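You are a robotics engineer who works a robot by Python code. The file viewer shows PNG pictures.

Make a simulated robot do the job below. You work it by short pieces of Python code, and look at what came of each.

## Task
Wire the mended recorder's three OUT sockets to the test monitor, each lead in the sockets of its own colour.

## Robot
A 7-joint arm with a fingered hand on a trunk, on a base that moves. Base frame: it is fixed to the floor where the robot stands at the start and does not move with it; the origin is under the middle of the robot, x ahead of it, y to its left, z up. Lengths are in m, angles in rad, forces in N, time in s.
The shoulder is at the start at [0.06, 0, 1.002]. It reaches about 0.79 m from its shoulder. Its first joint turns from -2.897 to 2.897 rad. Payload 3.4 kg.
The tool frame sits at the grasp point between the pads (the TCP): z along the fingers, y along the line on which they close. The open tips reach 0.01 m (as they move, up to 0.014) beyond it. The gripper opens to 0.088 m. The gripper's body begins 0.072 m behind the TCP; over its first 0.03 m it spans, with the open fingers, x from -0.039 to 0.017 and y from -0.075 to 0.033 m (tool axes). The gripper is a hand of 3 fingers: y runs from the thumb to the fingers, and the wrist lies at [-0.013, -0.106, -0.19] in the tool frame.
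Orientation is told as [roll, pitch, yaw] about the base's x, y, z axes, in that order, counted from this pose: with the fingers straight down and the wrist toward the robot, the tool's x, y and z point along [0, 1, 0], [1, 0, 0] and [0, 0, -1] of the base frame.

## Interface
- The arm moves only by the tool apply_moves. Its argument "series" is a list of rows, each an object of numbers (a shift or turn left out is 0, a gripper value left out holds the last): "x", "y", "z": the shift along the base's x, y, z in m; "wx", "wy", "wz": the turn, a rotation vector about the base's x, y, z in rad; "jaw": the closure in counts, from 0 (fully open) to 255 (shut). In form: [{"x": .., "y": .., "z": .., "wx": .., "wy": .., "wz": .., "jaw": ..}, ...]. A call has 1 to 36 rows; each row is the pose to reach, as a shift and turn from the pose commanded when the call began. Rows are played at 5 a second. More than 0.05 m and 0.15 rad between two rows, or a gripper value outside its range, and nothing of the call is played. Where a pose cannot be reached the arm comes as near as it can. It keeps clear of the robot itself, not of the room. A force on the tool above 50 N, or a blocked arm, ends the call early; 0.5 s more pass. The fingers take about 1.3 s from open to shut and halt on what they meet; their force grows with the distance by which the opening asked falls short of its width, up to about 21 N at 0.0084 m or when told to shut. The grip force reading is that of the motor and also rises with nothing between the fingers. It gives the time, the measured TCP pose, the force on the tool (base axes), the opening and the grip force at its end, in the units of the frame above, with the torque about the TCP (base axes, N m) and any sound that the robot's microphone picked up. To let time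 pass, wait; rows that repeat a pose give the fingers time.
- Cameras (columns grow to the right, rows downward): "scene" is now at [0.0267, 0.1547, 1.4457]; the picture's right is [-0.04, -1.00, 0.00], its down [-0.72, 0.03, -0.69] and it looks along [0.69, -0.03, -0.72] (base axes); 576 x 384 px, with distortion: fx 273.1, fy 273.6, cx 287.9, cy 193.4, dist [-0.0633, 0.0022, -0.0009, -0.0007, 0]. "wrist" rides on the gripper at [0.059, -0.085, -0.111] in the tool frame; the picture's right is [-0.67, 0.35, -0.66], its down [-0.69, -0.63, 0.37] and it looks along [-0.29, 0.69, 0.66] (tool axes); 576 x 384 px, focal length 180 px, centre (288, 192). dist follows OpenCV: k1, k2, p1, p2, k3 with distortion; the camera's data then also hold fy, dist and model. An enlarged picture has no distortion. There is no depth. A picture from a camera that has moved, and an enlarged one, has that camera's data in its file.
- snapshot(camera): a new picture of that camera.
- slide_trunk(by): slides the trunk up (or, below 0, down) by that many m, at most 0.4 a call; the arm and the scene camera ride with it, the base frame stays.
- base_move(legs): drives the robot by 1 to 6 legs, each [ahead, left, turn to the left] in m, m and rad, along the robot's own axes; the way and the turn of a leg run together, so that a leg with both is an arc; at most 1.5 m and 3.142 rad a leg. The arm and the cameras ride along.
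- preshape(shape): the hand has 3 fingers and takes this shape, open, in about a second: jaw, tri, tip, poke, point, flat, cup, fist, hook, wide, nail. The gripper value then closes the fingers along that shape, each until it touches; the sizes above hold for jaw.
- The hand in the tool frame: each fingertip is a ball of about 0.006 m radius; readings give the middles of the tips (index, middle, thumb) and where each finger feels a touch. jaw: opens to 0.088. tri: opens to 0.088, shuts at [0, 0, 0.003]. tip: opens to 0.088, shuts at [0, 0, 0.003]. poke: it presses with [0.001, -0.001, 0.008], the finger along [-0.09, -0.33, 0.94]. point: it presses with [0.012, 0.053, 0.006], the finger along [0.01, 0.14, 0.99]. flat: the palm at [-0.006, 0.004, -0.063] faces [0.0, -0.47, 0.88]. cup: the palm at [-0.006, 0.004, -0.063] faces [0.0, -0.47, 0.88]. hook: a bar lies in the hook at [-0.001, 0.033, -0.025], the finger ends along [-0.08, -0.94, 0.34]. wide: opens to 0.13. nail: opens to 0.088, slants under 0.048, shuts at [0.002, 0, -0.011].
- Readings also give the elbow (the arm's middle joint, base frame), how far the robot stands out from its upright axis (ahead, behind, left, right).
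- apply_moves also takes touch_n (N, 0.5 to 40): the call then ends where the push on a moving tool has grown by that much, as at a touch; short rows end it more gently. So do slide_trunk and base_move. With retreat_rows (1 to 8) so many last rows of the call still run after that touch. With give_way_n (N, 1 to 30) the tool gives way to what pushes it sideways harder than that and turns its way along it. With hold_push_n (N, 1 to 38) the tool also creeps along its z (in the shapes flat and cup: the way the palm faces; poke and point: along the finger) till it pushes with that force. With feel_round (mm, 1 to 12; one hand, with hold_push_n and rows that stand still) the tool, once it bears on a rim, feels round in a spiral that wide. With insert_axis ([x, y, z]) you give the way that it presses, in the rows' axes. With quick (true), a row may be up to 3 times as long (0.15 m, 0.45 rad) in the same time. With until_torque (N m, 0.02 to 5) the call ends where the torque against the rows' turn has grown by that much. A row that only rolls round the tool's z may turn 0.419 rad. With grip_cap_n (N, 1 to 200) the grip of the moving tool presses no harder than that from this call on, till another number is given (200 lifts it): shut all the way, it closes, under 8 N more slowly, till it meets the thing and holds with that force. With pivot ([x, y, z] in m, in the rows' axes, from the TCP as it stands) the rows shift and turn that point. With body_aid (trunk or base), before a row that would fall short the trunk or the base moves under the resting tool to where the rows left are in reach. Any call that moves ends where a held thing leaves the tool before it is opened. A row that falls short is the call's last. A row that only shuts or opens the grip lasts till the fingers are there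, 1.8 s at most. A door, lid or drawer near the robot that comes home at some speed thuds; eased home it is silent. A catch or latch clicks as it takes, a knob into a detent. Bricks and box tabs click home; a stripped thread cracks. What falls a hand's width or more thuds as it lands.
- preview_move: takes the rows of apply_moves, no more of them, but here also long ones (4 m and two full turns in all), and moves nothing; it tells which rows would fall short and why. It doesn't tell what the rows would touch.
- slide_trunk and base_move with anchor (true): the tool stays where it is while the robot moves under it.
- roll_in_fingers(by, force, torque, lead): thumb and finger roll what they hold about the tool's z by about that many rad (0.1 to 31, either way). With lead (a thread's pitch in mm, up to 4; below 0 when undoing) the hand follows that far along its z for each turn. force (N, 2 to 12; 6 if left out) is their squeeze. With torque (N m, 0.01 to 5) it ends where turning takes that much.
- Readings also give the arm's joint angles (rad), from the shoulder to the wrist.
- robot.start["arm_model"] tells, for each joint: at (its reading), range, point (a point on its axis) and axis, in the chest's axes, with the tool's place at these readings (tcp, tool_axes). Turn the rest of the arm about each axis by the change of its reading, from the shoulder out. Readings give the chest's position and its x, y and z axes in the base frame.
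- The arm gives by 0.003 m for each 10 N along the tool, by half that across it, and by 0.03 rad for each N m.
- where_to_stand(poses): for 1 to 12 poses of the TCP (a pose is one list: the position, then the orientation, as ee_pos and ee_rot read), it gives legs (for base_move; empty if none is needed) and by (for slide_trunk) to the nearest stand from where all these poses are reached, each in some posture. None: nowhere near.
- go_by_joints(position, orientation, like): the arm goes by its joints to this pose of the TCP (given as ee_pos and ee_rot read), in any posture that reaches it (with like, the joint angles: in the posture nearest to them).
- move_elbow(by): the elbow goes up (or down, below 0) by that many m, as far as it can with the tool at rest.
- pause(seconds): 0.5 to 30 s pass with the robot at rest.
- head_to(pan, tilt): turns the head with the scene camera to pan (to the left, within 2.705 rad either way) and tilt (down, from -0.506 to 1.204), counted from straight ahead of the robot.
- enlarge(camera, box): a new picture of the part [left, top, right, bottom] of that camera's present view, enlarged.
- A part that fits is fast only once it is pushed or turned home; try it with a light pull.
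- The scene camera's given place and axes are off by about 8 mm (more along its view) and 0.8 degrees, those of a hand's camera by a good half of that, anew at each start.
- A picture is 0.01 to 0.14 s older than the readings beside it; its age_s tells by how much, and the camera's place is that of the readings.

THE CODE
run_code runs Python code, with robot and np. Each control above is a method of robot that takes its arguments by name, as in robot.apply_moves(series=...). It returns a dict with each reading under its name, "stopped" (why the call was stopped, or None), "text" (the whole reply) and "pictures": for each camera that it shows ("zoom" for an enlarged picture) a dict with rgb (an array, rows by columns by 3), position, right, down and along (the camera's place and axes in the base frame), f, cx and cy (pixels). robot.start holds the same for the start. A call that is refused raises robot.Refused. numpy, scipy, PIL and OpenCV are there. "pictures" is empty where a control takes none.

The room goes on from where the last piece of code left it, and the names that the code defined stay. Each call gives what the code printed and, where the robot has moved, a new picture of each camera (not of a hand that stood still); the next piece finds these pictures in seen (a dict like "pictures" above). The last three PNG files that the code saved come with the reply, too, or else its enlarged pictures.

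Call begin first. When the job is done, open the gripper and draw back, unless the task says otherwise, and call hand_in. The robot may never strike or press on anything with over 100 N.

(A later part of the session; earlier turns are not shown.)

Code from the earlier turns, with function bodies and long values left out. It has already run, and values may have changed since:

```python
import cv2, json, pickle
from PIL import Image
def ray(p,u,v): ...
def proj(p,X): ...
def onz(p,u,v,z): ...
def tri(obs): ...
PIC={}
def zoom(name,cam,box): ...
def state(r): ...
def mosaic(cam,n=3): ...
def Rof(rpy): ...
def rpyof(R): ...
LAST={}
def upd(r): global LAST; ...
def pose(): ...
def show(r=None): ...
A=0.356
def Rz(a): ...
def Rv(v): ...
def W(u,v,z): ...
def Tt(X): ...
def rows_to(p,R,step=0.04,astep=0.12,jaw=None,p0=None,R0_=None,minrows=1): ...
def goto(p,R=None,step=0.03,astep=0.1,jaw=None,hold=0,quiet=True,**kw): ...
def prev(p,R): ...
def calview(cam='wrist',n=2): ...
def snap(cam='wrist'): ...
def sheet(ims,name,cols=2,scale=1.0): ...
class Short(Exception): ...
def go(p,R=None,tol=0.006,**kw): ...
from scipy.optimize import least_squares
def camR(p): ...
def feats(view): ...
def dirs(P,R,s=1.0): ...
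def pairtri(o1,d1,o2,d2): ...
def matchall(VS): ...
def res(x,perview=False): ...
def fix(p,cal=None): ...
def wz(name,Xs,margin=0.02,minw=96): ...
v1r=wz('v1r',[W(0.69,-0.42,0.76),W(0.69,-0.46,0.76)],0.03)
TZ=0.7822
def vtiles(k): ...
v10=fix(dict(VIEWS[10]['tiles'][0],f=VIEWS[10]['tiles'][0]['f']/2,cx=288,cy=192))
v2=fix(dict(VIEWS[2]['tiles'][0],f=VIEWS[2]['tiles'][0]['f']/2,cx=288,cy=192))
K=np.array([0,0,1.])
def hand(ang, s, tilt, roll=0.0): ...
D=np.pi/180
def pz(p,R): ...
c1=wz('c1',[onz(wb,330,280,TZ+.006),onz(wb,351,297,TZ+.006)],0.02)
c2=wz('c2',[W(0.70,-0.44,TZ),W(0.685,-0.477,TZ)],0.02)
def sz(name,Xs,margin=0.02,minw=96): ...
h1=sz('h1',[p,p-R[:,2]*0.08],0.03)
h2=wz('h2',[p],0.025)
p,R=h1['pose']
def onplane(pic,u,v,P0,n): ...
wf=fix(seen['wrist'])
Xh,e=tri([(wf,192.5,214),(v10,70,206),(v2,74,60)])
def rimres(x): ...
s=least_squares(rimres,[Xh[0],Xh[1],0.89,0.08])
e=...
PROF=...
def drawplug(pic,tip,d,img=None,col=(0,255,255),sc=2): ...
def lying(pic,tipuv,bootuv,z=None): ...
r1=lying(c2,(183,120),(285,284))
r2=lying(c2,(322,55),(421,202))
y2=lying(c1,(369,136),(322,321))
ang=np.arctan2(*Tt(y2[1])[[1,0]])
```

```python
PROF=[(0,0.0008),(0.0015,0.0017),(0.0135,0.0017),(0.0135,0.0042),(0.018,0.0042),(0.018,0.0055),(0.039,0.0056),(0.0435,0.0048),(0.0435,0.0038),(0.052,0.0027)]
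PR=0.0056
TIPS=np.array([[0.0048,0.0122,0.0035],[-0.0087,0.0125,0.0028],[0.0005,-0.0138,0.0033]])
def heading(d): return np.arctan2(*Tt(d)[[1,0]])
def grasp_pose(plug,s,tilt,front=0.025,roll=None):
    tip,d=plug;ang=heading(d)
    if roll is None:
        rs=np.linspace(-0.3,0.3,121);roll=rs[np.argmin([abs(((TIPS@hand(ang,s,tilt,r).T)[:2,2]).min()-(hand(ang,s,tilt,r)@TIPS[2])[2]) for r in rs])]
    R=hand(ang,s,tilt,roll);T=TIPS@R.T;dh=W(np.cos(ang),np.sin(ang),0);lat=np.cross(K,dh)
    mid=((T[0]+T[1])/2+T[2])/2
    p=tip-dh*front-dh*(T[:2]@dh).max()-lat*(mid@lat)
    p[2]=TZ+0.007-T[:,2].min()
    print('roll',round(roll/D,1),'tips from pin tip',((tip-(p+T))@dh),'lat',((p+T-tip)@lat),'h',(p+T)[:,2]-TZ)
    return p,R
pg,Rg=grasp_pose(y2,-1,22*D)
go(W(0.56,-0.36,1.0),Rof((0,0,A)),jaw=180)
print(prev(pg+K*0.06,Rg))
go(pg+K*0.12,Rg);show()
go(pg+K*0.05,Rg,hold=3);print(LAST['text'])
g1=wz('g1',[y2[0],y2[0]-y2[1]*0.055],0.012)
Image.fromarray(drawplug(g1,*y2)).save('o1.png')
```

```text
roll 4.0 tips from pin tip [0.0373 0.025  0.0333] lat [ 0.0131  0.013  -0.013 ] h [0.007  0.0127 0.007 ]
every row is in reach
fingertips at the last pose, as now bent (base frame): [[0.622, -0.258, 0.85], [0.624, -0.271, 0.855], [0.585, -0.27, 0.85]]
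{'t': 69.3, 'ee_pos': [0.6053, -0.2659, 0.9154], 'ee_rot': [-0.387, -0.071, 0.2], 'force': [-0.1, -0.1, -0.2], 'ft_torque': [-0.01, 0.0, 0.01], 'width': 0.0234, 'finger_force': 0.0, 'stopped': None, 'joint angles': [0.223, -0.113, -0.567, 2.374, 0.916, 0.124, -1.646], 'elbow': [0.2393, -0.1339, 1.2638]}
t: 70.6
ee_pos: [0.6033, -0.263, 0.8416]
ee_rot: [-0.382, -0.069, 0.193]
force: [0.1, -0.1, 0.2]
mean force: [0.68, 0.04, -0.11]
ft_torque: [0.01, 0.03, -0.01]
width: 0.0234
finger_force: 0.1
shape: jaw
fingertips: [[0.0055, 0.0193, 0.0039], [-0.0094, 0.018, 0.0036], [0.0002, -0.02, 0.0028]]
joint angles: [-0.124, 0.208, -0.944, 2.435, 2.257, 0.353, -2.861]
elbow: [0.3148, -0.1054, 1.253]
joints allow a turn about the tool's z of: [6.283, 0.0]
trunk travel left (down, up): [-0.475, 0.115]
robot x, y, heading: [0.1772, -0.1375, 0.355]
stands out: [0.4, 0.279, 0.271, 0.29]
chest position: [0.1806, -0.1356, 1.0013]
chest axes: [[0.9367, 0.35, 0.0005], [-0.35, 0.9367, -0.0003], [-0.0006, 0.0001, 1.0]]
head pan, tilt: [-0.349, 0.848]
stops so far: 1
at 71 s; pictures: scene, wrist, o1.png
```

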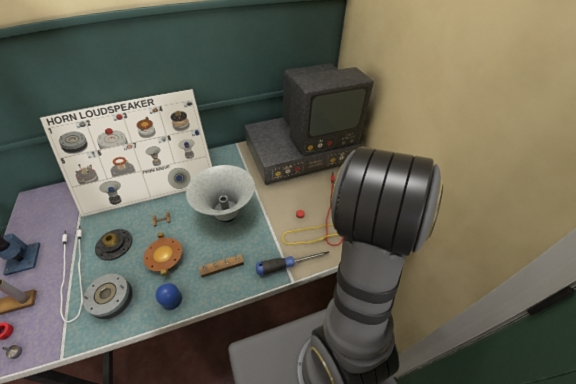

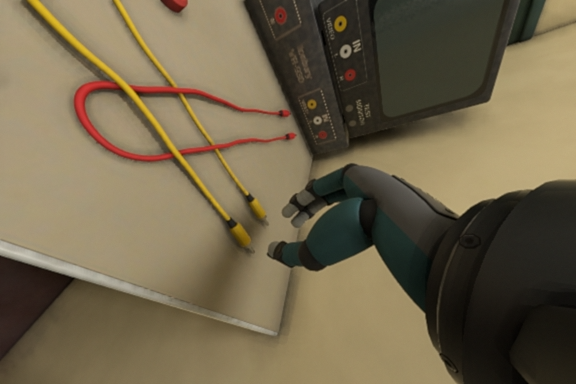

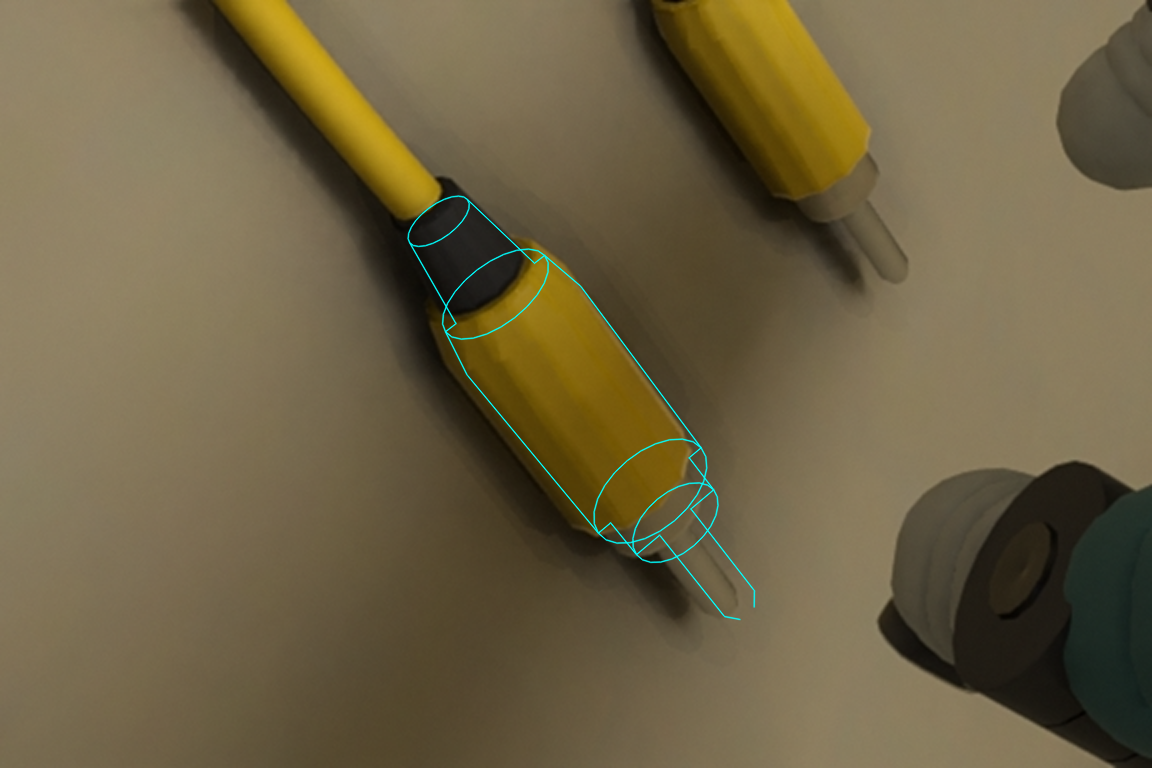

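```python
y2=lying(g1,(362,306),(212,102),TZ+PR)
print(Tt(tri([(g1,362,306),(c1,369,136)])[0]),Tt(tri([(g1,212,102),(c1,322,321)])[0]))
pg,Rg=grasp_pose(y2,-1,22*D)
print(prev(pg,Rg))
go(pg+K*0.015,Rg,hold=2,step=0.015);go(pg+K*0.008,Rg,hold=2);show()
def slow(dv,n,**kw):
    rows=[dict(x=float(dv[0]*i/n),y=float(dv[1]*i/n),z=float(dv[2]*i/n)) for i in range(1,n+1)]
    return upd(robot.apply_moves(series=rows,**kw))
r=slow(-K*0.012,12,touch_n=2.5);print(r['text']);print('dz to plan',pose()[0]-pg)
g2=wz('g2',[y2[0],y2[0]-y2[1]*0.055],0.012)
```

```text
tip [ 0.4672 -0.4898  0.7878] len 0.0514 heading -101.1
[ 0.4679 -0.4925  0.7865] [ 0.4769 -0.4402  0.788 ]
roll 4.0 tips from pin tip [0.0373 0.025  0.0333] lat [ 0.0131  0.013  -0.013 ] h [0.007  0.0127 0.007 ]
every row is in reach
fingertips at the last pose, as now bent (base frame): [[0.622, -0.257, 0.789], [0.623, -0.27, 0.795], [0.584, -0.267, 0.79]]
{'t': 72.4, 'ee_pos': [0.6023, -0.2639, 0.8005], 'ee_rot': [-0.389, -0.068, 0.164], 'force': [-0.7, -0.2, 0.4], 'ft_torque': [0.0, -0.02, -0.02], 'width': 0.0234, 'finger_force': 0.0, 'stopped': None, 'joint angles': [-0.209, 0.506, -1.007, 2.438, 2.428, 0.572, -2.822], 'elbow': [0.3728, -0.0634, 1.2215]}
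t: 74.8
ee_pos: [0.6034, -0.2628, 0.795]
ee_rot: [-0.388, -0.065, 0.163]
force: [1.0, -0.3, 0.3]
ft_torque: [0.05, -0.01, 0.0]
width: 0.0236
finger_force: 0.0
shape: jaw
fingertips: [[0.0055, 0.0193, 0.0039], [-0.0094, 0.018, 0.0036], [0.0002, -0.02, 0.0028]]
touch: [-, -, [0.0034, -0.0233, 0.0094]]
joint angles: [-0.321, 0.67, -1.115, 2.433, 2.4, 0.682, -2.665]
elbow: [0.3943, -0.0287, 1.1926]
joints allow a turn about the tool's z of: [0.349, -3.665]
trunk travel left (down, up): [-0.475, 0.115]
robot x, y, heading: [0.1772, -0.1375, 0.355]
stands out: [0.4, 0.279, 0.271, 0.29]
chest position: [0.1807, -0.1355, 1.0014]
chest axes: [[0.9367, 0.35, 0.0003], [-0.35, 0.9367, -0.0003], [-0.0004, 0.0002, 1.0]]
head pan, tilt: [-0.349, 0.848]
stops so far: 1
stopped in row 9: the force on the tool changed by as much as was asked; the commanded pose now lies on the row's line, as far along as the tool got
dz to plan [-0.0002 -0.0003  0.0016]
at 75 s; pictures: scene, wrist, 183_zoom.png
```

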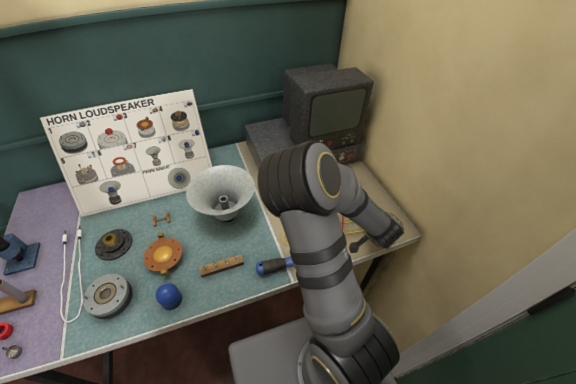

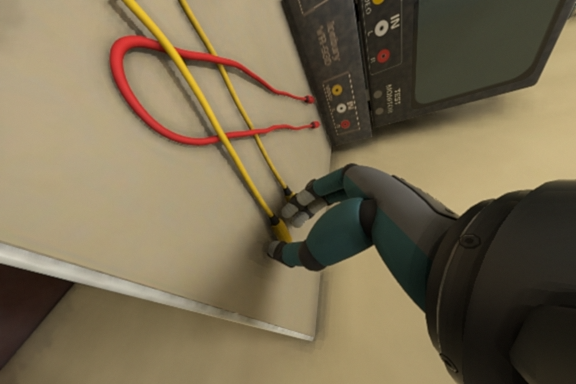

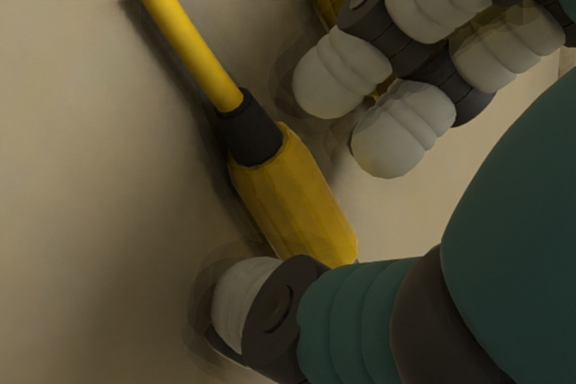

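```python
pg,Rg=grasp_pose(y2,-1,22*D,roll=0.0)
go(pg+K*0.005,Rg,hold=2)
r=slow(-K*0.008,10,touch_n=2.0);print('dz to plan',pose()[0]-pg,r.get('touch'),r['force'],r['stopped'])
r=upd(robot.apply_moves(series=[dict(jaw=205),dict(jaw=215)]+[dict(jaw=255)]*5,grip_cap_n=10));print(r['text'])
g3=wz('g3',[y2[0],y2[0]-y2[1]*0.055],0.012)
```

```text
roll 0.0 tips from pin tip [0.0373 0.025  0.0333] lat [ 0.0129  0.0132 -0.0131] h [0.007  0.0127 0.0088]
dz to plan [-0.001  -0.0015 -0.0002] [[0.0082, 0.0199, 0.0107], None, None] [0.3, -1.1, 1.0] stopped in row 8: the force on the tool changed by as much as was asked; the commanded pose now lies on the row's line, as far along as the tool got
t: 79.8
ee_pos: [0.603, -0.2626, 0.7942]
ee_rot: [-0.38, -0.007, 0.163]
force: [0.3, -0.3, 0.5]
mean force: [0.03, -0.01, 0.8]
ft_torque: [0.0, 0.02, 0.0]
width: 0.0091
finger_force: 4.6
shape: jaw
fingertips: [[0.005, 0.0105, 0.0031], [-0.0094, 0.0083, 0.003], [0.0004, -0.0097, 0.0019]]
touch: [[0.0046, 0.0065, 0.0035], [-0.0072, 0.0044, 0.0073], [0.0013, -0.0052, 0.0036]]
joint angles: [-0.316, 0.635, -1.107, 2.398, 2.285, 0.588, -2.59]
elbow: [0.3847, -0.0348, 1.2029]
joints allow a turn about the tool's z of: [6.109, -3.491]
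trunk travel left (down, up): [-0.475, 0.115]
robot x, y, heading: [0.1772, -0.1375, 0.355]
stands out: [0.395, 0.279, 0.271, 0.289]
chest position: [0.1807, -0.1355, 1.0015]
chest axes: [[0.9367, 0.35, 0.0004], [-0.35, 0.9367, -0.0004], [-0.0005, 0.0002, 1.0]]
head pan, tilt: [-0.349, 0.848]
stops so far: 1
at 80 s; pictures: scene, wrist, 189_zoom.png
```

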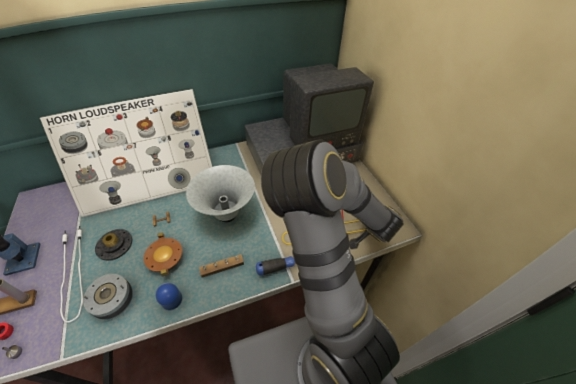

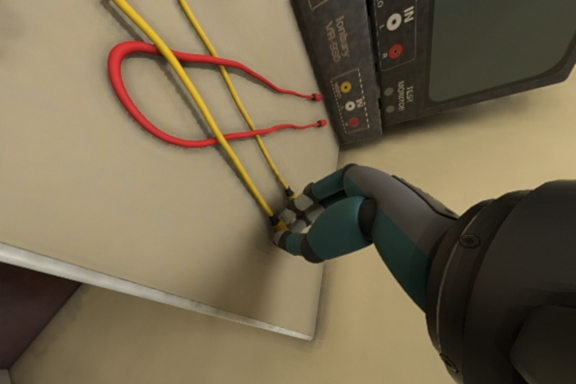

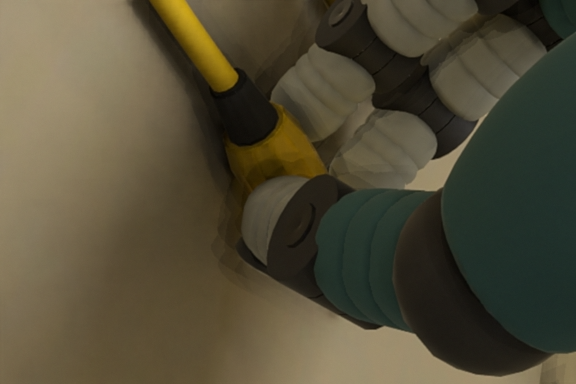

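```python
def grip(): print('w',LAST['width'],'F',LAST['finger_force'],'tips',LAST['fingertips'],'touch',LAST.get('touch'))
p0,R0g=pose()
inh=(R0g.T@(y2[0]-p0),R0g.T@y2[1]);print('in hand',inh)
r=upd(robot.apply_moves(series=[dict(jaw=255)]*4));grip()
r=slow(K*0.03,8);grip();show()
def held(inh):
    p,R=pose();return p+R@inh[0],R@inh[1]
pl=held(inh)
g4=wz('g4',[pl[0],pl[0]-pl[1]*0.055],0.012)
Image.fromarray(drawplug(g4,*pl)).save('o1.png')
```

```text
in hand (array([-0.0293,  0.    ,  0.0186]), array([-0.9287, -0.0002,  0.3709]))
w 0.0084 F 4.8 tips [[0.005, 0.0105, 0.0031], [-0.0094, 0.0083, 0.003], [0.0004, -0.0097, 0.0019]] touch [[0.0049, 0.0061, 0.0034], [-0.0077, 0.0045, 0.0067], [0.0013, -0.0049, 0.0053]]
w 0.0 F 5.5 tips [[0.0052, 0.0059, 0.0039], [-0.0089, 0.0026, 0.0043], [-0.0004, -0.0051, 0.0034]] touch None
{'t': 81.9, 'ee_pos': [0.6031, -0.2618, 0.8036], 'ee_rot': [-0.38, -0.007, 0.161], 'force': [-1.0, 0.2, -0.1], 'ft_torque': [0.02, 0.02, 0.02], 'width': 0.0, 'finger_force': 5.5, 'stopped': 'stopped in row 5: the held thing left the tool; the commanded pose is now the measured one', 'joint angles': [-0.34, 0.59, -1.138, 2.405, 2.243, 0.559, -2.576], 'elbow': [0.3758, -0.0365, 1.2124]}
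at 82 s; pictures: scene, wrist, o1.png
```

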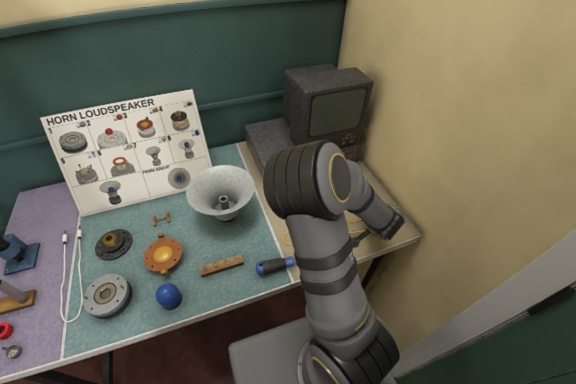

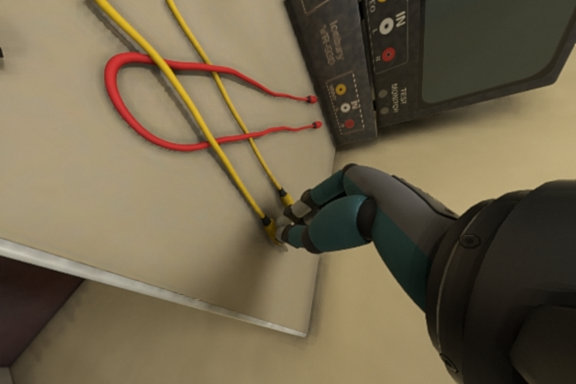

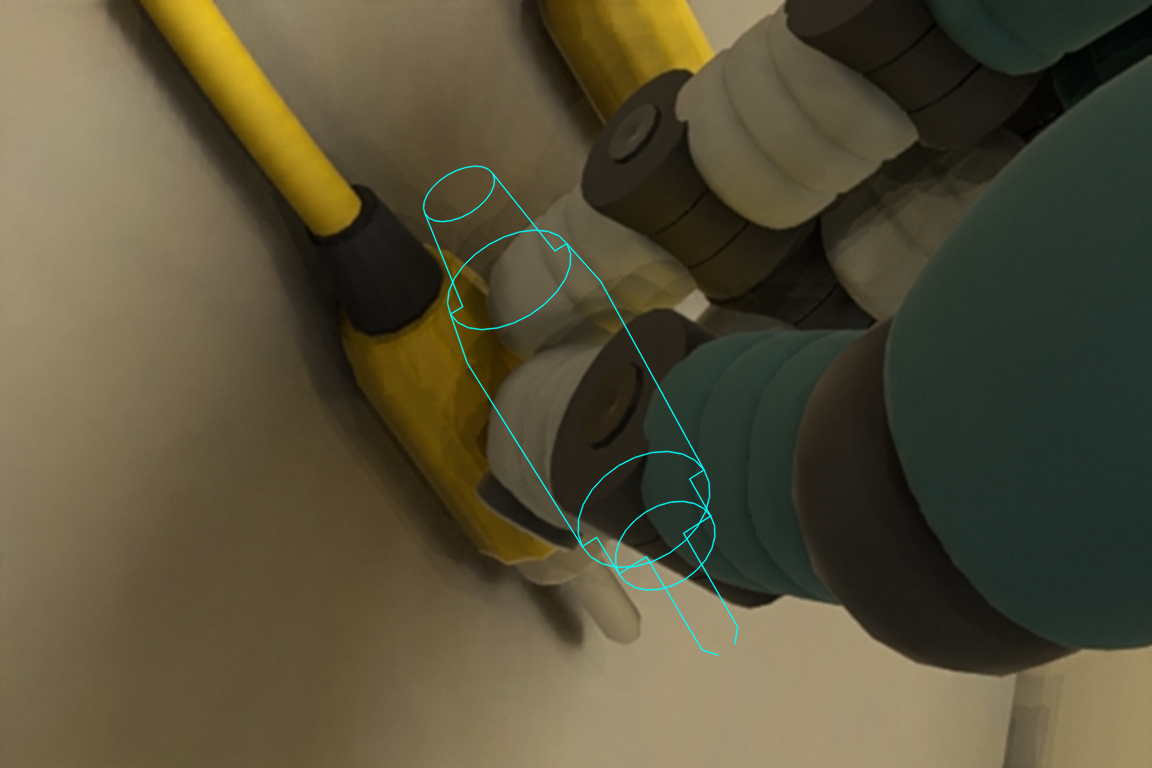

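```python
r=upd(robot.apply_moves(series=[dict(z=0.01*i,jaw=215) for i in range(1,9)]));show()
ims=[]
for shp in('tip','tri','nail'):
    r=upd(robot.preshape(shape=shp));print(shp);grip()
    for j in(150,190,210,225,255):
        r=upd(robot.apply_moves(series=[dict(jaw=j)]*2));print(j,end=' ');grip()
        if j==225 or (shp=='nail' and j==190): ims.append(wz('t',[pose()[0]],0.025))
sheet(ims,'s.png')
```

```text
{'t': 84.7, 'ee_pos': [0.6023, -0.262, 0.8839], 'ee_rot': [-0.377, -0.01, 0.162], 'force': [0.0, 0.4, -0.9], 'ft_torque': [0.02, -0.02, 0.01], 'width': 0.0111, 'finger_force': 0.1, 'stopped': None, 'joint angles': [-0.517, -0.024, -1.276, 2.379, 1.054, 0.068, -1.73], 'elbow': [0.2662, -0.1329, 1.2629]}
tip
w 0.0864 F 0.1 tips [[-0.0002, 0.0483, 0.0019], [-0.007, -0.0039, -0.036], [0.0005, -0.0494, 0.0022]] touch None
150 w 0.0359 F 0.1 tips [[0.0002, 0.0238, 0.0031], [-0.0074, -0.0029, -0.0389], [0.0008, -0.0252, 0.003]] touch None
190 w 0.023 F 0.1 tips [[0.0003, 0.0156, 0.0032], [-0.0068, -0.0031, -0.0407], [-0.0002, -0.016, 0.0017]] touch None
210 w 0.016 F 0.0 tips [[0.0016, 0.0137, 0.002], [-0.0068, -0.0031, -0.0407], [0.0001, -0.0134, 0.0025]] touch None
225 w 0.009 F 0.0 tips [[0.0008, 0.009, 0.003], [-0.0068, -0.0031, -0.0407], [0.0001, -0.0112, 0.0016]] touch None
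255 w 0.0001 F 10.3 tips [[0.001, 0.0022, 0.0032], [-0.0068, -0.0033, -0.0438], [-0.0008, -0.0024, 0.0026]] touch None
tri
w 0.0797 F 0.1 tips [[0.0069, 0.0477, 0.0029], [-0.0065, 0.044, 0.0036], [0.0003, -0.047, 0.0015]] touch None
150 w 0.0361 F 0.1 tips [[0.0071, 0.0238, 0.0046], [-0.0075, 0.0241, 0.0038], [-0.0006, -0.0264, 0.0033]] touch None
190 w 0.022 F 0.0 tips [[0.0077, 0.0174, 0.0037], [-0.0068, 0.0175, 0.003], [0.0007, -0.0182, 0.0036]] touch None
210 w 0.0167 F 0.1 tips [[0.007, 0.0146, 0.0031], [-0.0069, 0.0136, 0.0039], [0.0005, -0.0146, 0.0021]] touch None
225 w 0.0088 F 0.0 tips [[0.0069, 0.011, 0.004], [-0.0073, 0.0111, 0.0032], [0.0001, -0.0111, 0.0026]] touch None
255 w 0.0001 F 10.2 tips [[0.007, 0.0019, 0.0028], [-0.0078, 0.0006, 0.003], [-0.0003, -0.0026, 0.0016]] touch None
nail
w 0.0815 F 0.1 tips [[0.0025, 0.0486, 0.003], [-0.0077, -0.0045, -0.0379], [-0.0003, -0.044, 0.0026]] touch None
150 w 0.0367 F 0.1 tips [[0.0009, 0.0231, -0.0106], [-0.0077, -0.0029, -0.0398], [0.0011, -0.0245, -0.0122]] touch None
190 w 0.0237 F 0.1 tips [[0.0025, 0.0174, -0.0113], [-0.0077, -0.0029, -0.0398], [0.0018, -0.0179, -0.0121]] touch None
210 w 0.0161 F 0.0 tips [[0.0021, 0.014, -0.0108], [-0.0075, -0.0028, -0.0394], [0.0018, -0.0146, -0.0104]] touch None
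225 w 0.0097 F 0.1 tips [[0.0027, 0.0112, -0.0114], [-0.0069, -0.0037, -0.0401], [0.0023, -0.012, -0.0117]] touch None
255 w 0.0 F 9.8 tips [[0.0027, 0.003, -0.0102], [-0.0072, -0.0036, -0.0435], [0.0017, -0.0046, -0.0119]] touch None
at 107 s; pictures: scene, wrist, s.png
```

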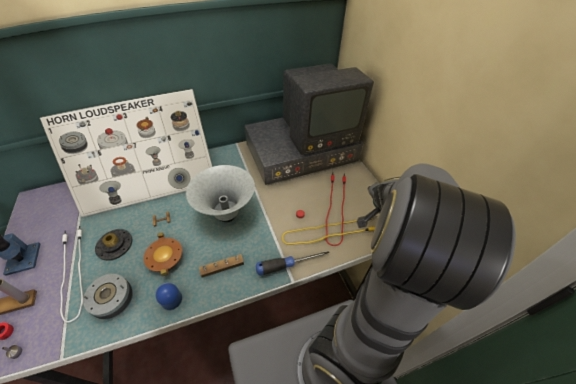

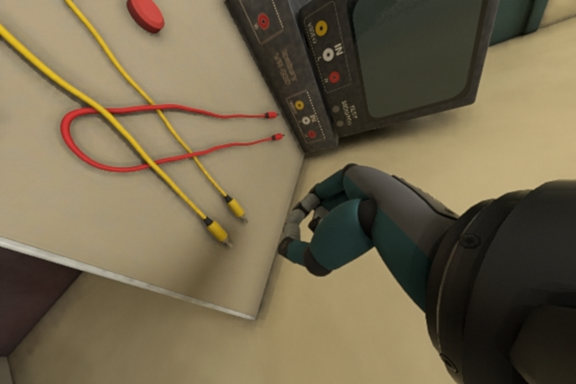

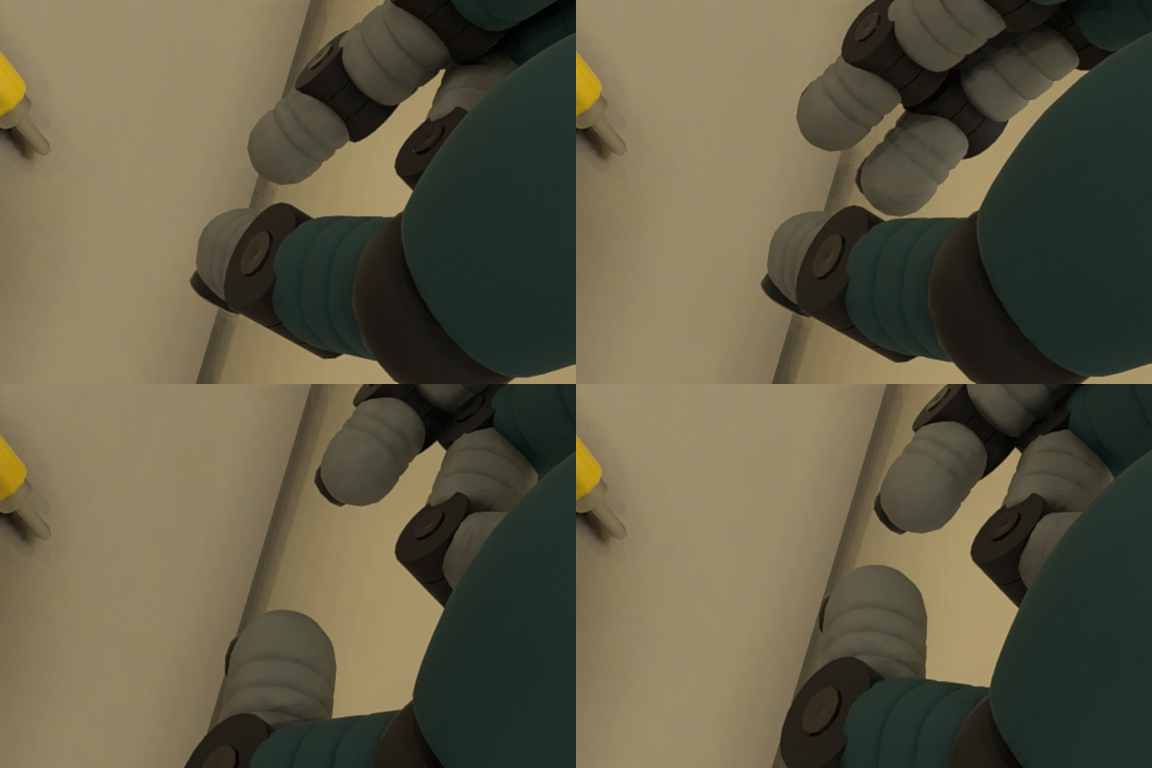

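```python
r=upd(robot.preshape(shape='tip'));r=upd(robot.apply_moves(series=[dict(jaw=185)]*2));grip()
go(pose()[0]-K*0.04,hold=2);show()
g1=wz('g1',[y2[0],y2[0]-y2[1]*0.055],0.012)
Image.fromarray(drawplug(g1,*y2)).save('o1.png')
```

```text
w 0.0242 F 0.0 tips [[0.0012, 0.0176, 0.003], [-0.0067, -0.0022, -0.0403], [0.0005, -0.0187, 0.0033]] touch None
{'t': 111.0, 'ee_pos': [0.6024, -0.2638, 0.8434], 'ee_rot': [-0.377, -0.008, 0.161], 'force': [0.2, 0.5, 0.2], 'ft_torque': [-0.03, -0.02, 0.01], 'width': 0.0244, 'finger_force': 0.1, 'stopped': None, 'joint angles': [-0.457, 0.386, -1.278, 2.405, 1.995, 0.408, -2.457], 'elbow': [0.3361, -0.0594, 1.2401]}
at 111 s; pictures: scene, wrist, o1.png
```

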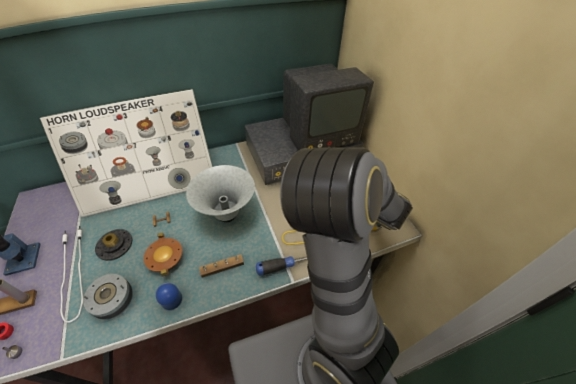

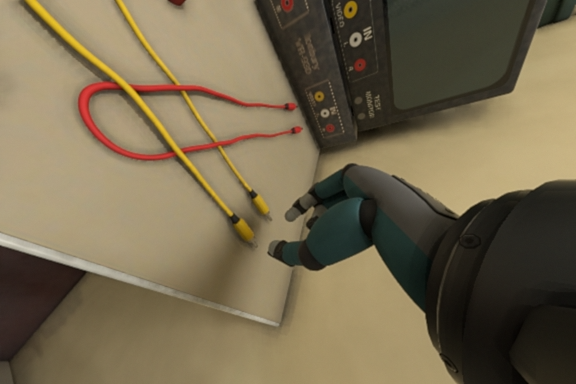

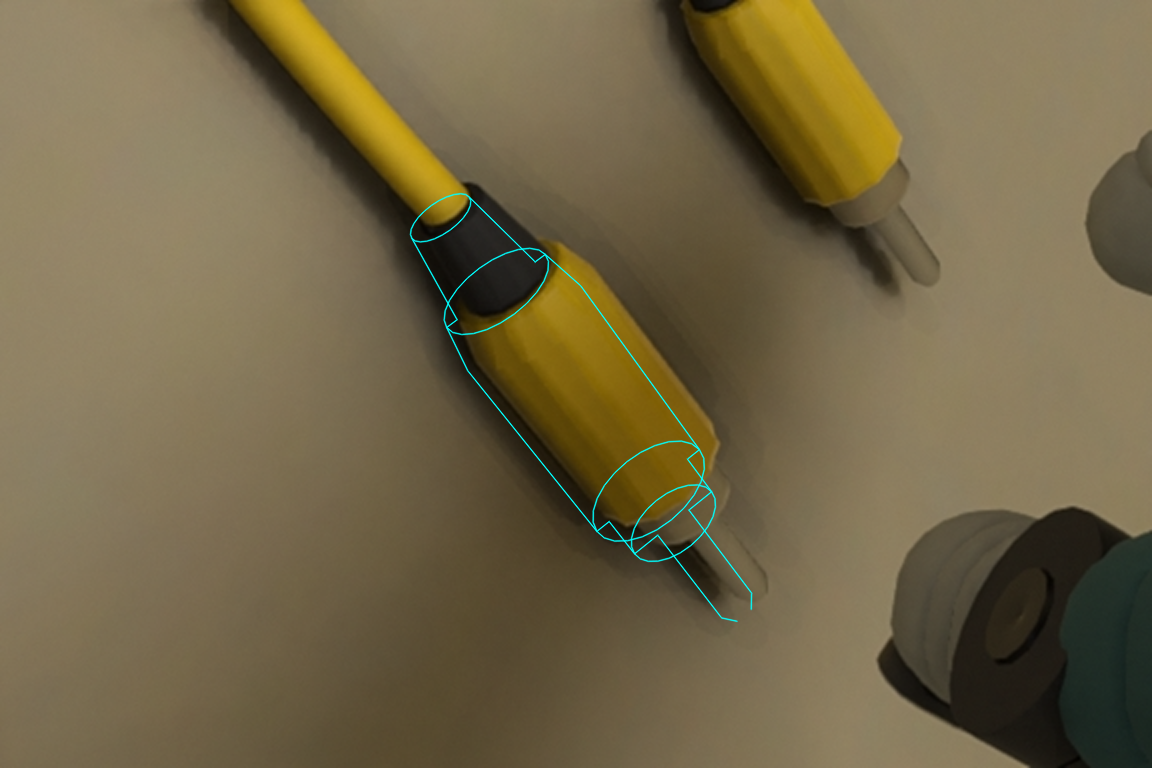

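```python
y2=lying(g1,(380,298),(224,103),TZ+PR)
def pinch_pose(plug,s,tilt,at=0.031,roll=0.0,c=(0.0007,-0.0003,0.003)):
    tip,d=plug;ang=heading(d);R=hand(ang,s,tilt,roll);dh=W(np.cos(ang),np.sin(ang),0)
    m=tip-dh*at;m[2]=TZ+0.0075
    return m-R@np.array(c),R
pg,Rg=pinch_pose(y2,-1,22*D,roll=-1.5*D)
go(pg+K*0.015,Rg,hold=2,step=0.015);go(pg+K*0.006,Rg,hold=2)
r=slow(-K*0.010,12,touch_n=2.5);print('dz to plan',pose()[0]-pg,r.get('touch'),r['force'],r['stopped'])
r=upd(robot.apply_moves(series=[dict(jaw=185)]*4,hold_push_n=3));print(pose()[0]-pg,r['force']);grip()
r=upd(robot.apply_moves(series=[dict(jaw=255)]*5,grip_cap_n=12,hold_push_n=3));print(pose()[0]-pg,r['force']);grip()
g3=wz('g3',[y2[0],y2[0]-y2[1]*0.055],0.012)
```

```text
tip [ 0.4696 -0.4911  0.7878] len 0.0528 heading -99.5
dz to plan [-0.0004  0.0021 -0.0008] [[0.002, 0.0203, 0.0099], None, None] [-0.1, 0.4, 0.7] stopped in row 11: the force on the tool changed by as much as was asked; the commanded pose now lies on the row's line, as far along as the tool got
[0.0001 0.0014 0.0012] [0.0, 1.0, 1.3]
w 0.0244 F 0.2 tips [[0.0004, 0.0193, 0.0044], [-0.0067, -0.0022, -0.0403], [-0.0001, -0.0189, 0.0024]] touch [[0.0031, 0.0213, 0.0091], None, None]
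[0.0006 0.0002 0.0029] [3.0, -2.3, 8.3]
w 0.0061 F 11.7 tips [[0.0083, 0.0039, 0.0019], [-0.0081, -0.0016, -0.0492], [-0.0045, -0.0075, 0.0014]] touch [[0.0089, 0.0028, 0.0052], None, [-0.002, -0.0064, 0.0008]]
at 120 s; pictures: scene, wrist, 236_zoom.png
```

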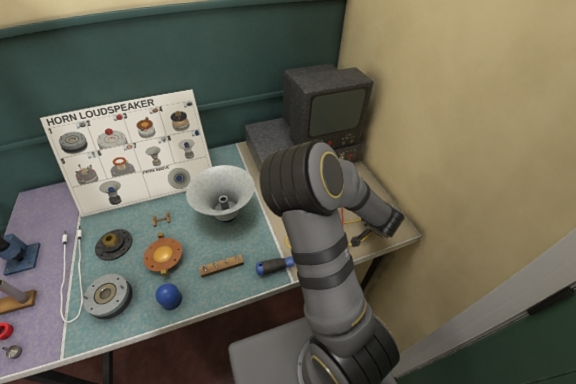

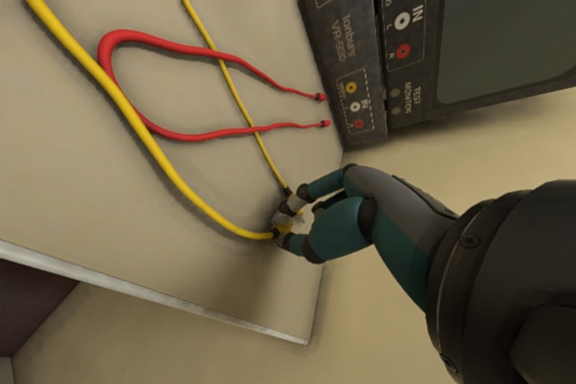

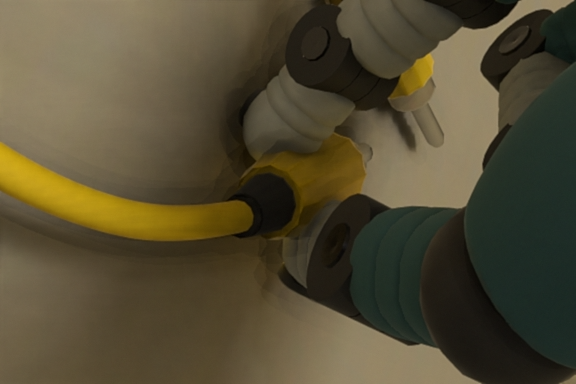

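```python
r=upd(robot.apply_moves(series=[dict(jaw=225),dict(jaw=205),dict(jaw=185),dict(jaw=180)]));grip()
r=slow(K*0.05,8);show()
g1=wz('g1',[y2[0],y2[0]-y2[1]*0.055],0.02)
Image.fromarray(drawplug(g1,*y2)).save('o1.png')
```

```text
w 0.0243 F 0.0 tips [[0.0003, 0.0185, 0.004], [-0.0068, -0.0047, -0.0397], [0.0003, -0.0201, 0.0033]] touch None
{'t': 124.5, 'ee_pos': [0.607, -0.2654, 0.8416], 'ee_rot': [-0.389, 0.025, 0.187], 'force': [0.1, -0.1, 0.5], 'ft_torque': [0.0, 0.01, -0.01], 'width': 0.0246, 'finger_force': 0.0, 'stopped': None, 'joint angles': [-0.433, 0.408, -1.253, 2.368, 1.897, 0.405, -2.375], 'elbow': [0.3422, -0.0545, 1.2375]}
at 124 s; pictures: scene, wrist, o1.png
```

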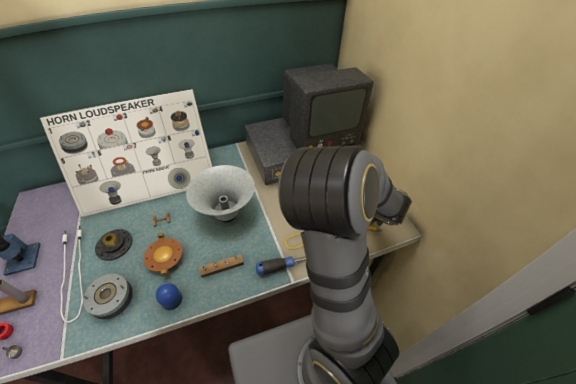

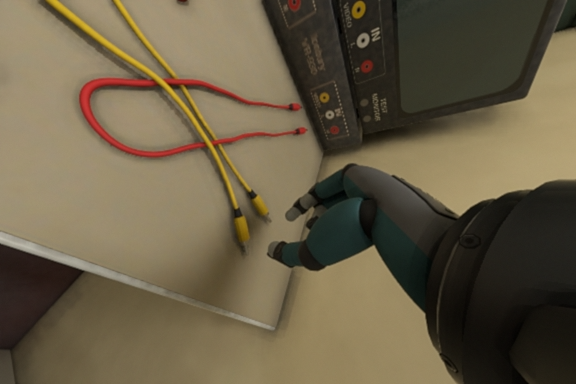

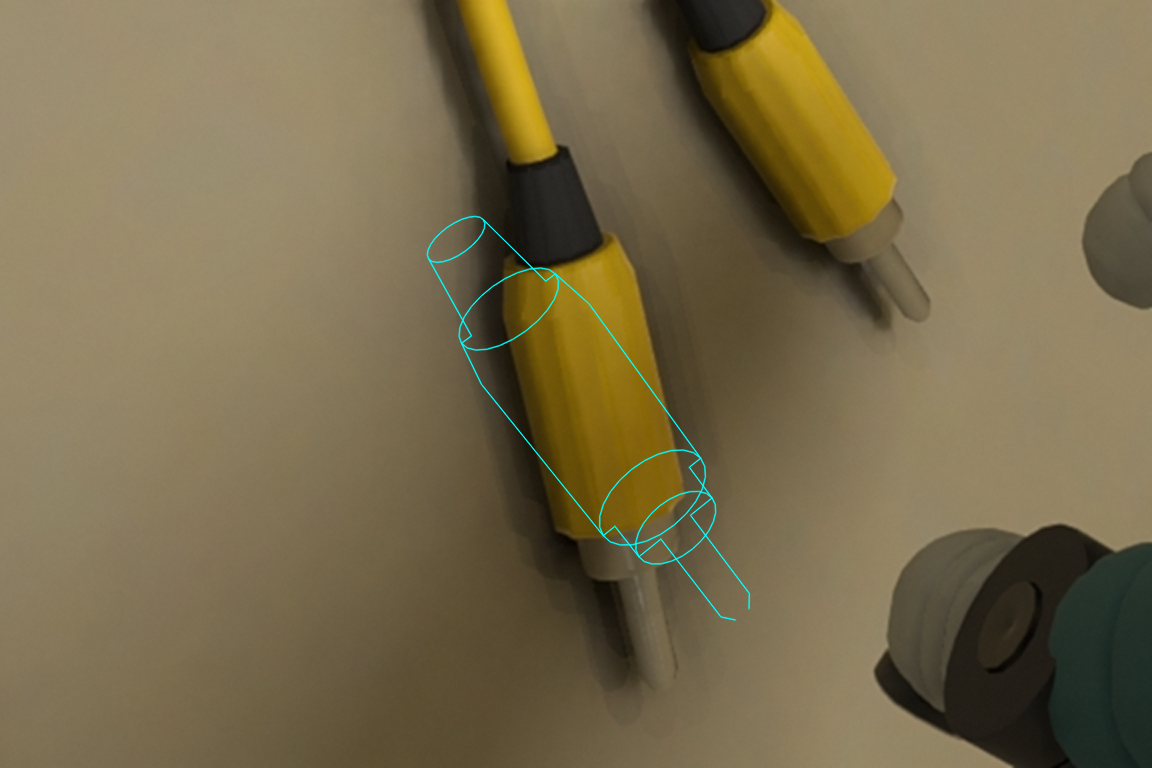

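```python
y2=lying(g1,(331,345),(268,78),TZ+PR)
r=upd(robot.preshape(shape='tri'));r=upd(robot.apply_moves(series=[dict(jaw=190)]*2));grip()
pg,Rg=pinch_pose(y2,-1,8*D,at=0.032,roll=-1.5*D,c=(0.0002,-0.0003,0.003))
pz(pg,Rg)
go(pg+K*0.04,Rg,hold=2);show()
g1=wz('g1',[y2[0],y2[0]-y2[1]*0.055],0.012)
Image.fromarray(drawplug(g1,*y2)).save('o1.png')
```

```text
tip [ 0.4591 -0.4853  0.7878] len 0.052 heading -125.2
w 0.0219 F 0.1 tips [[0.0067, 0.0173, 0.0032], [-0.0069, 0.0175, 0.0029], [0.0003, -0.0164, 0.0036]] touch None
wrist [ 0.4033 -0.3899  0.9854] cam [ 0.4533 -0.3514  0.8966]
every row is in reach
fingertips at the last pose, as now bent (base frame): [[0.626, -0.261, 0.789], [0.622, -0.274, 0.791], [0.591, -0.259, 0.791]]
{'t': 129.4, 'ee_pos': [0.6065, -0.2635, 0.834], 'ee_rot': [-0.136, 0.024, -0.253], 'force': [-0.2, 0.4, -0.4], 'ft_torque': [-0.02, 0.01, -0.01], 'width': 0.022, 'finger_force': 0.1, 'stopped': None, 'joint angles': [-0.325, 0.398, -1.124, 2.306, 1.59, 0.269, -1.581], 'elbow': [0.3432, -0.064, 1.2393]}
at 129 s; pictures: scene, wrist, o1.png
```

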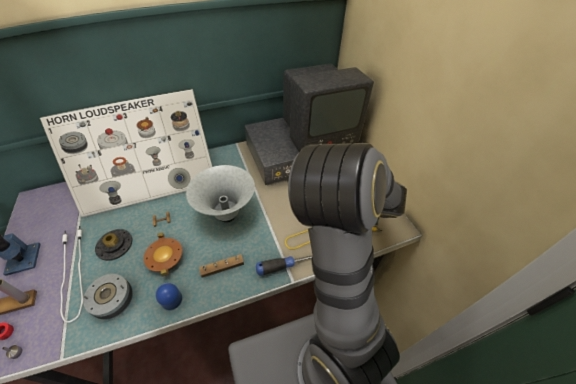

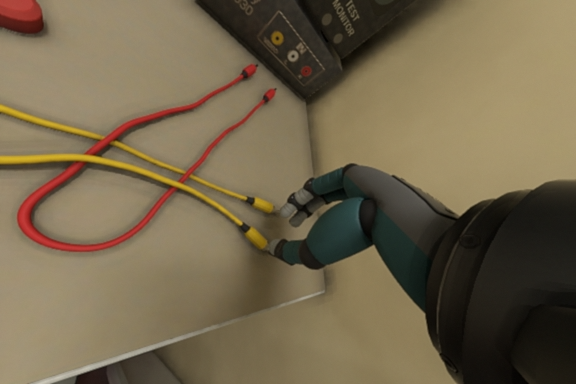

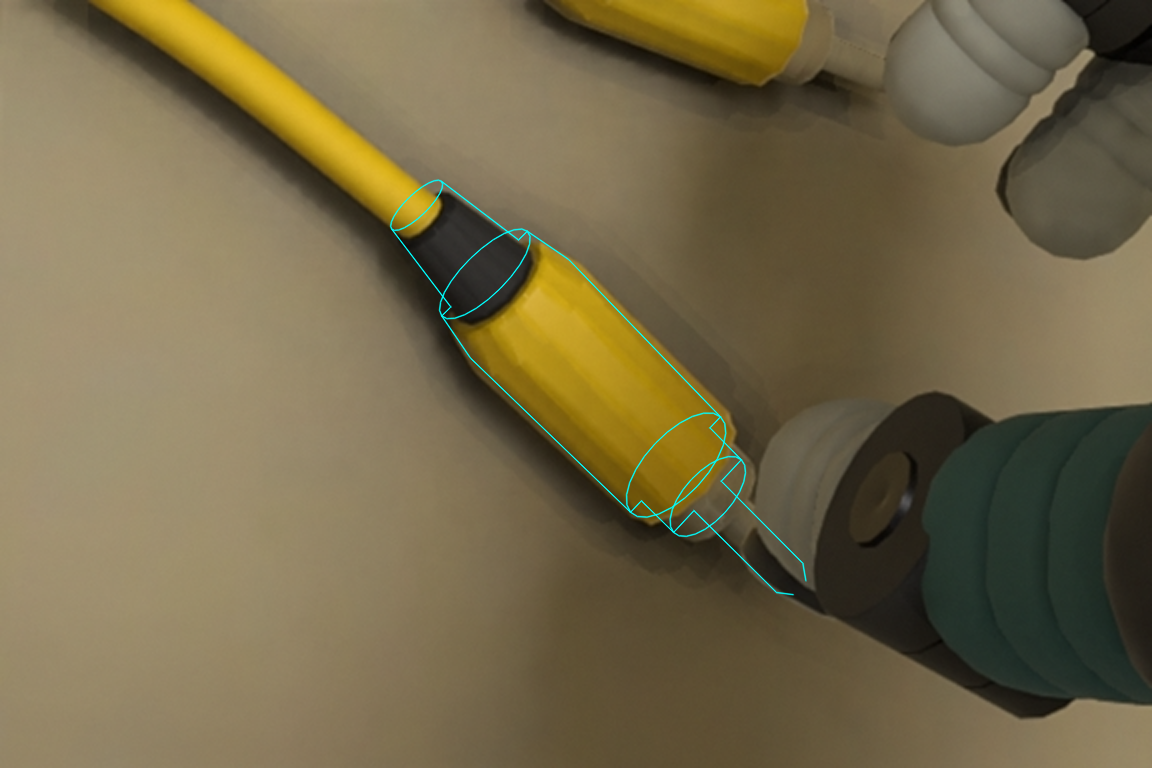

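```python
y2=(y2[0]+y2[1]*0.001,y2[1]);pg=pg+y2[1]*0.001
go(pg+K*0.015,Rg,hold=2,step=0.015);go(pg+K*0.006,Rg,hold=2)
r=slow(-K*0.011,12,touch_n=3);print('dz to plan',Tt(pose()[0]-pg),r.get('touch'),r['force'],r['stopped'])
r=upd(robot.apply_moves(series=[dict(jaw=190)]*4,hold_push_n=3));print(Tt(pose()[0]-pg),r['force']);grip()
r=upd(robot.apply_moves(series=[dict(jaw=255)]*6,grip_cap_n=8,hold_push_n=3));print(Tt(pose()[0]-pg),r['force']);grip()
g3=wz('g3',[y2[0],y2[0]-y2[1]*0.055],0.012)
Image.fromarray(drawplug(g3,*y2)).save('o1.png')
```

```text
dz to plan [-0.0003  0.0014  0.0011] [[0.0112, 0.0169, 0.01], None, None] [0.0, -0.8, 3.6] stopped in row 9: the force on the tool changed by as much as was asked; the commanded pose now lies on the row's line, as far along as the tool got
[-0.0002  0.0016  0.0006] [-0.4, 0.7, 1.7]
w 0.0223 F 0.1 tips [[0.0072, 0.0168, 0.0032], [-0.0069, 0.0175, 0.0029], [-0.0002, -0.0185, 0.0032]] touch [[0.0109, 0.0175, 0.0096], None, None]
[-0.0002  0.0008  0.0026] [-0.1, -0.6, 1.6]
w 0.0028 F 8.1 tips [[0.0084, 0.009, 0.0038], [-0.0073, 0.0095, 0.0038], [0.0004, -0.0088, 0.0026]] touch [[0.0085, 0.0048, 0.0058], [-0.0075, 0.0054, 0.0043], [0.0002, -0.0045, 0.0043]]
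at 137 s; pictures: scene, wrist, o1.png
```

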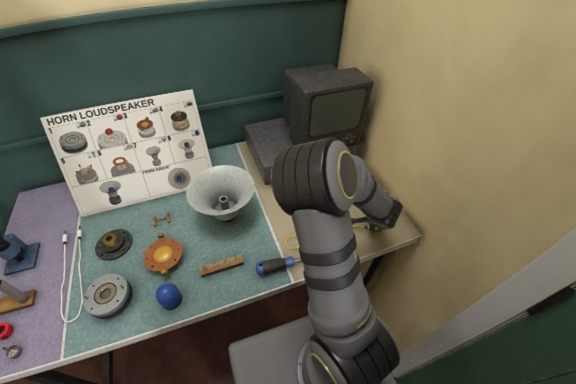

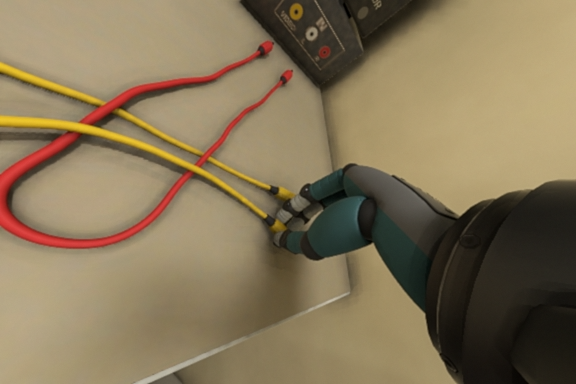

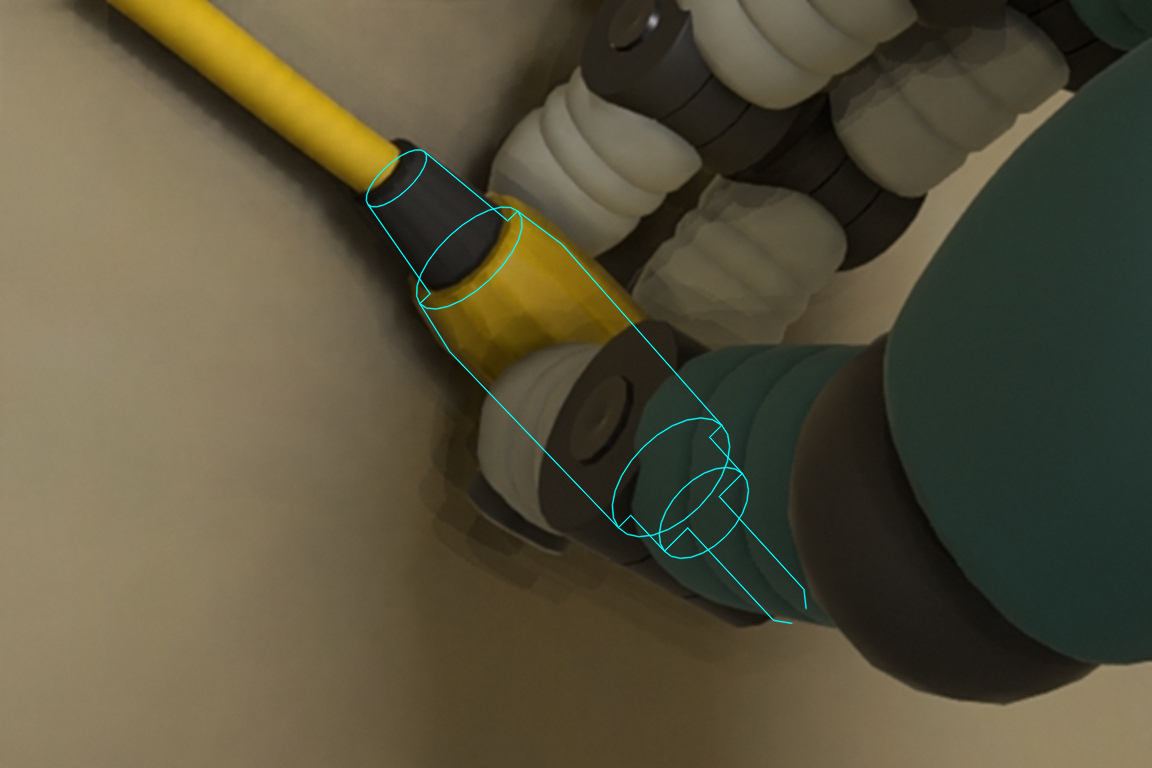

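```python
p0,R0g=pose()
inh=(R0g.T@(y2[0]-p0),R0g.T@y2[1]);print('in hand',inh)
r=slow(K*0.03,10);grip();show()
pl=held(inh)
g4=wz('g4',[pl[0],pl[0]-pl[1]*0.055],0.012)
Image.fromarray(drawplug(g4,*pl)).save('o1.png')
```

```text
in hand (array([-0.0314,  0.0006,  0.0119]), array([-0.9906,  0.004 ,  0.1365]))
w 0.004 F 8.0 tips [[0.0077, 0.0088, 0.0025], [-0.008, 0.0071, 0.0024], [0.001, -0.0089, 0.0031]] touch [[0.0082, 0.0059, 0.0051], [-0.0067, 0.0046, 0.005], [0.0011, -0.0053, 0.0038]]
{'t': 139.4, 'ee_pos': [0.6074, -0.2642, 0.8239], 'ee_rot': [-0.136, 0.025, -0.263], 'force': [0.4, 0.4, 0.0], 'ft_torque': [-0.02, 0.04, 0.02], 'width': 0.004, 'finger_force': 8.0, 'stopped': None, 'joint angles': [-0.281, 0.429, -1.079, 2.307, 1.721, 0.276, -1.689], 'elbow': [0.3576, -0.0631, 1.2338]}
at 139 s; pictures: scene, wrist, o1.png
```

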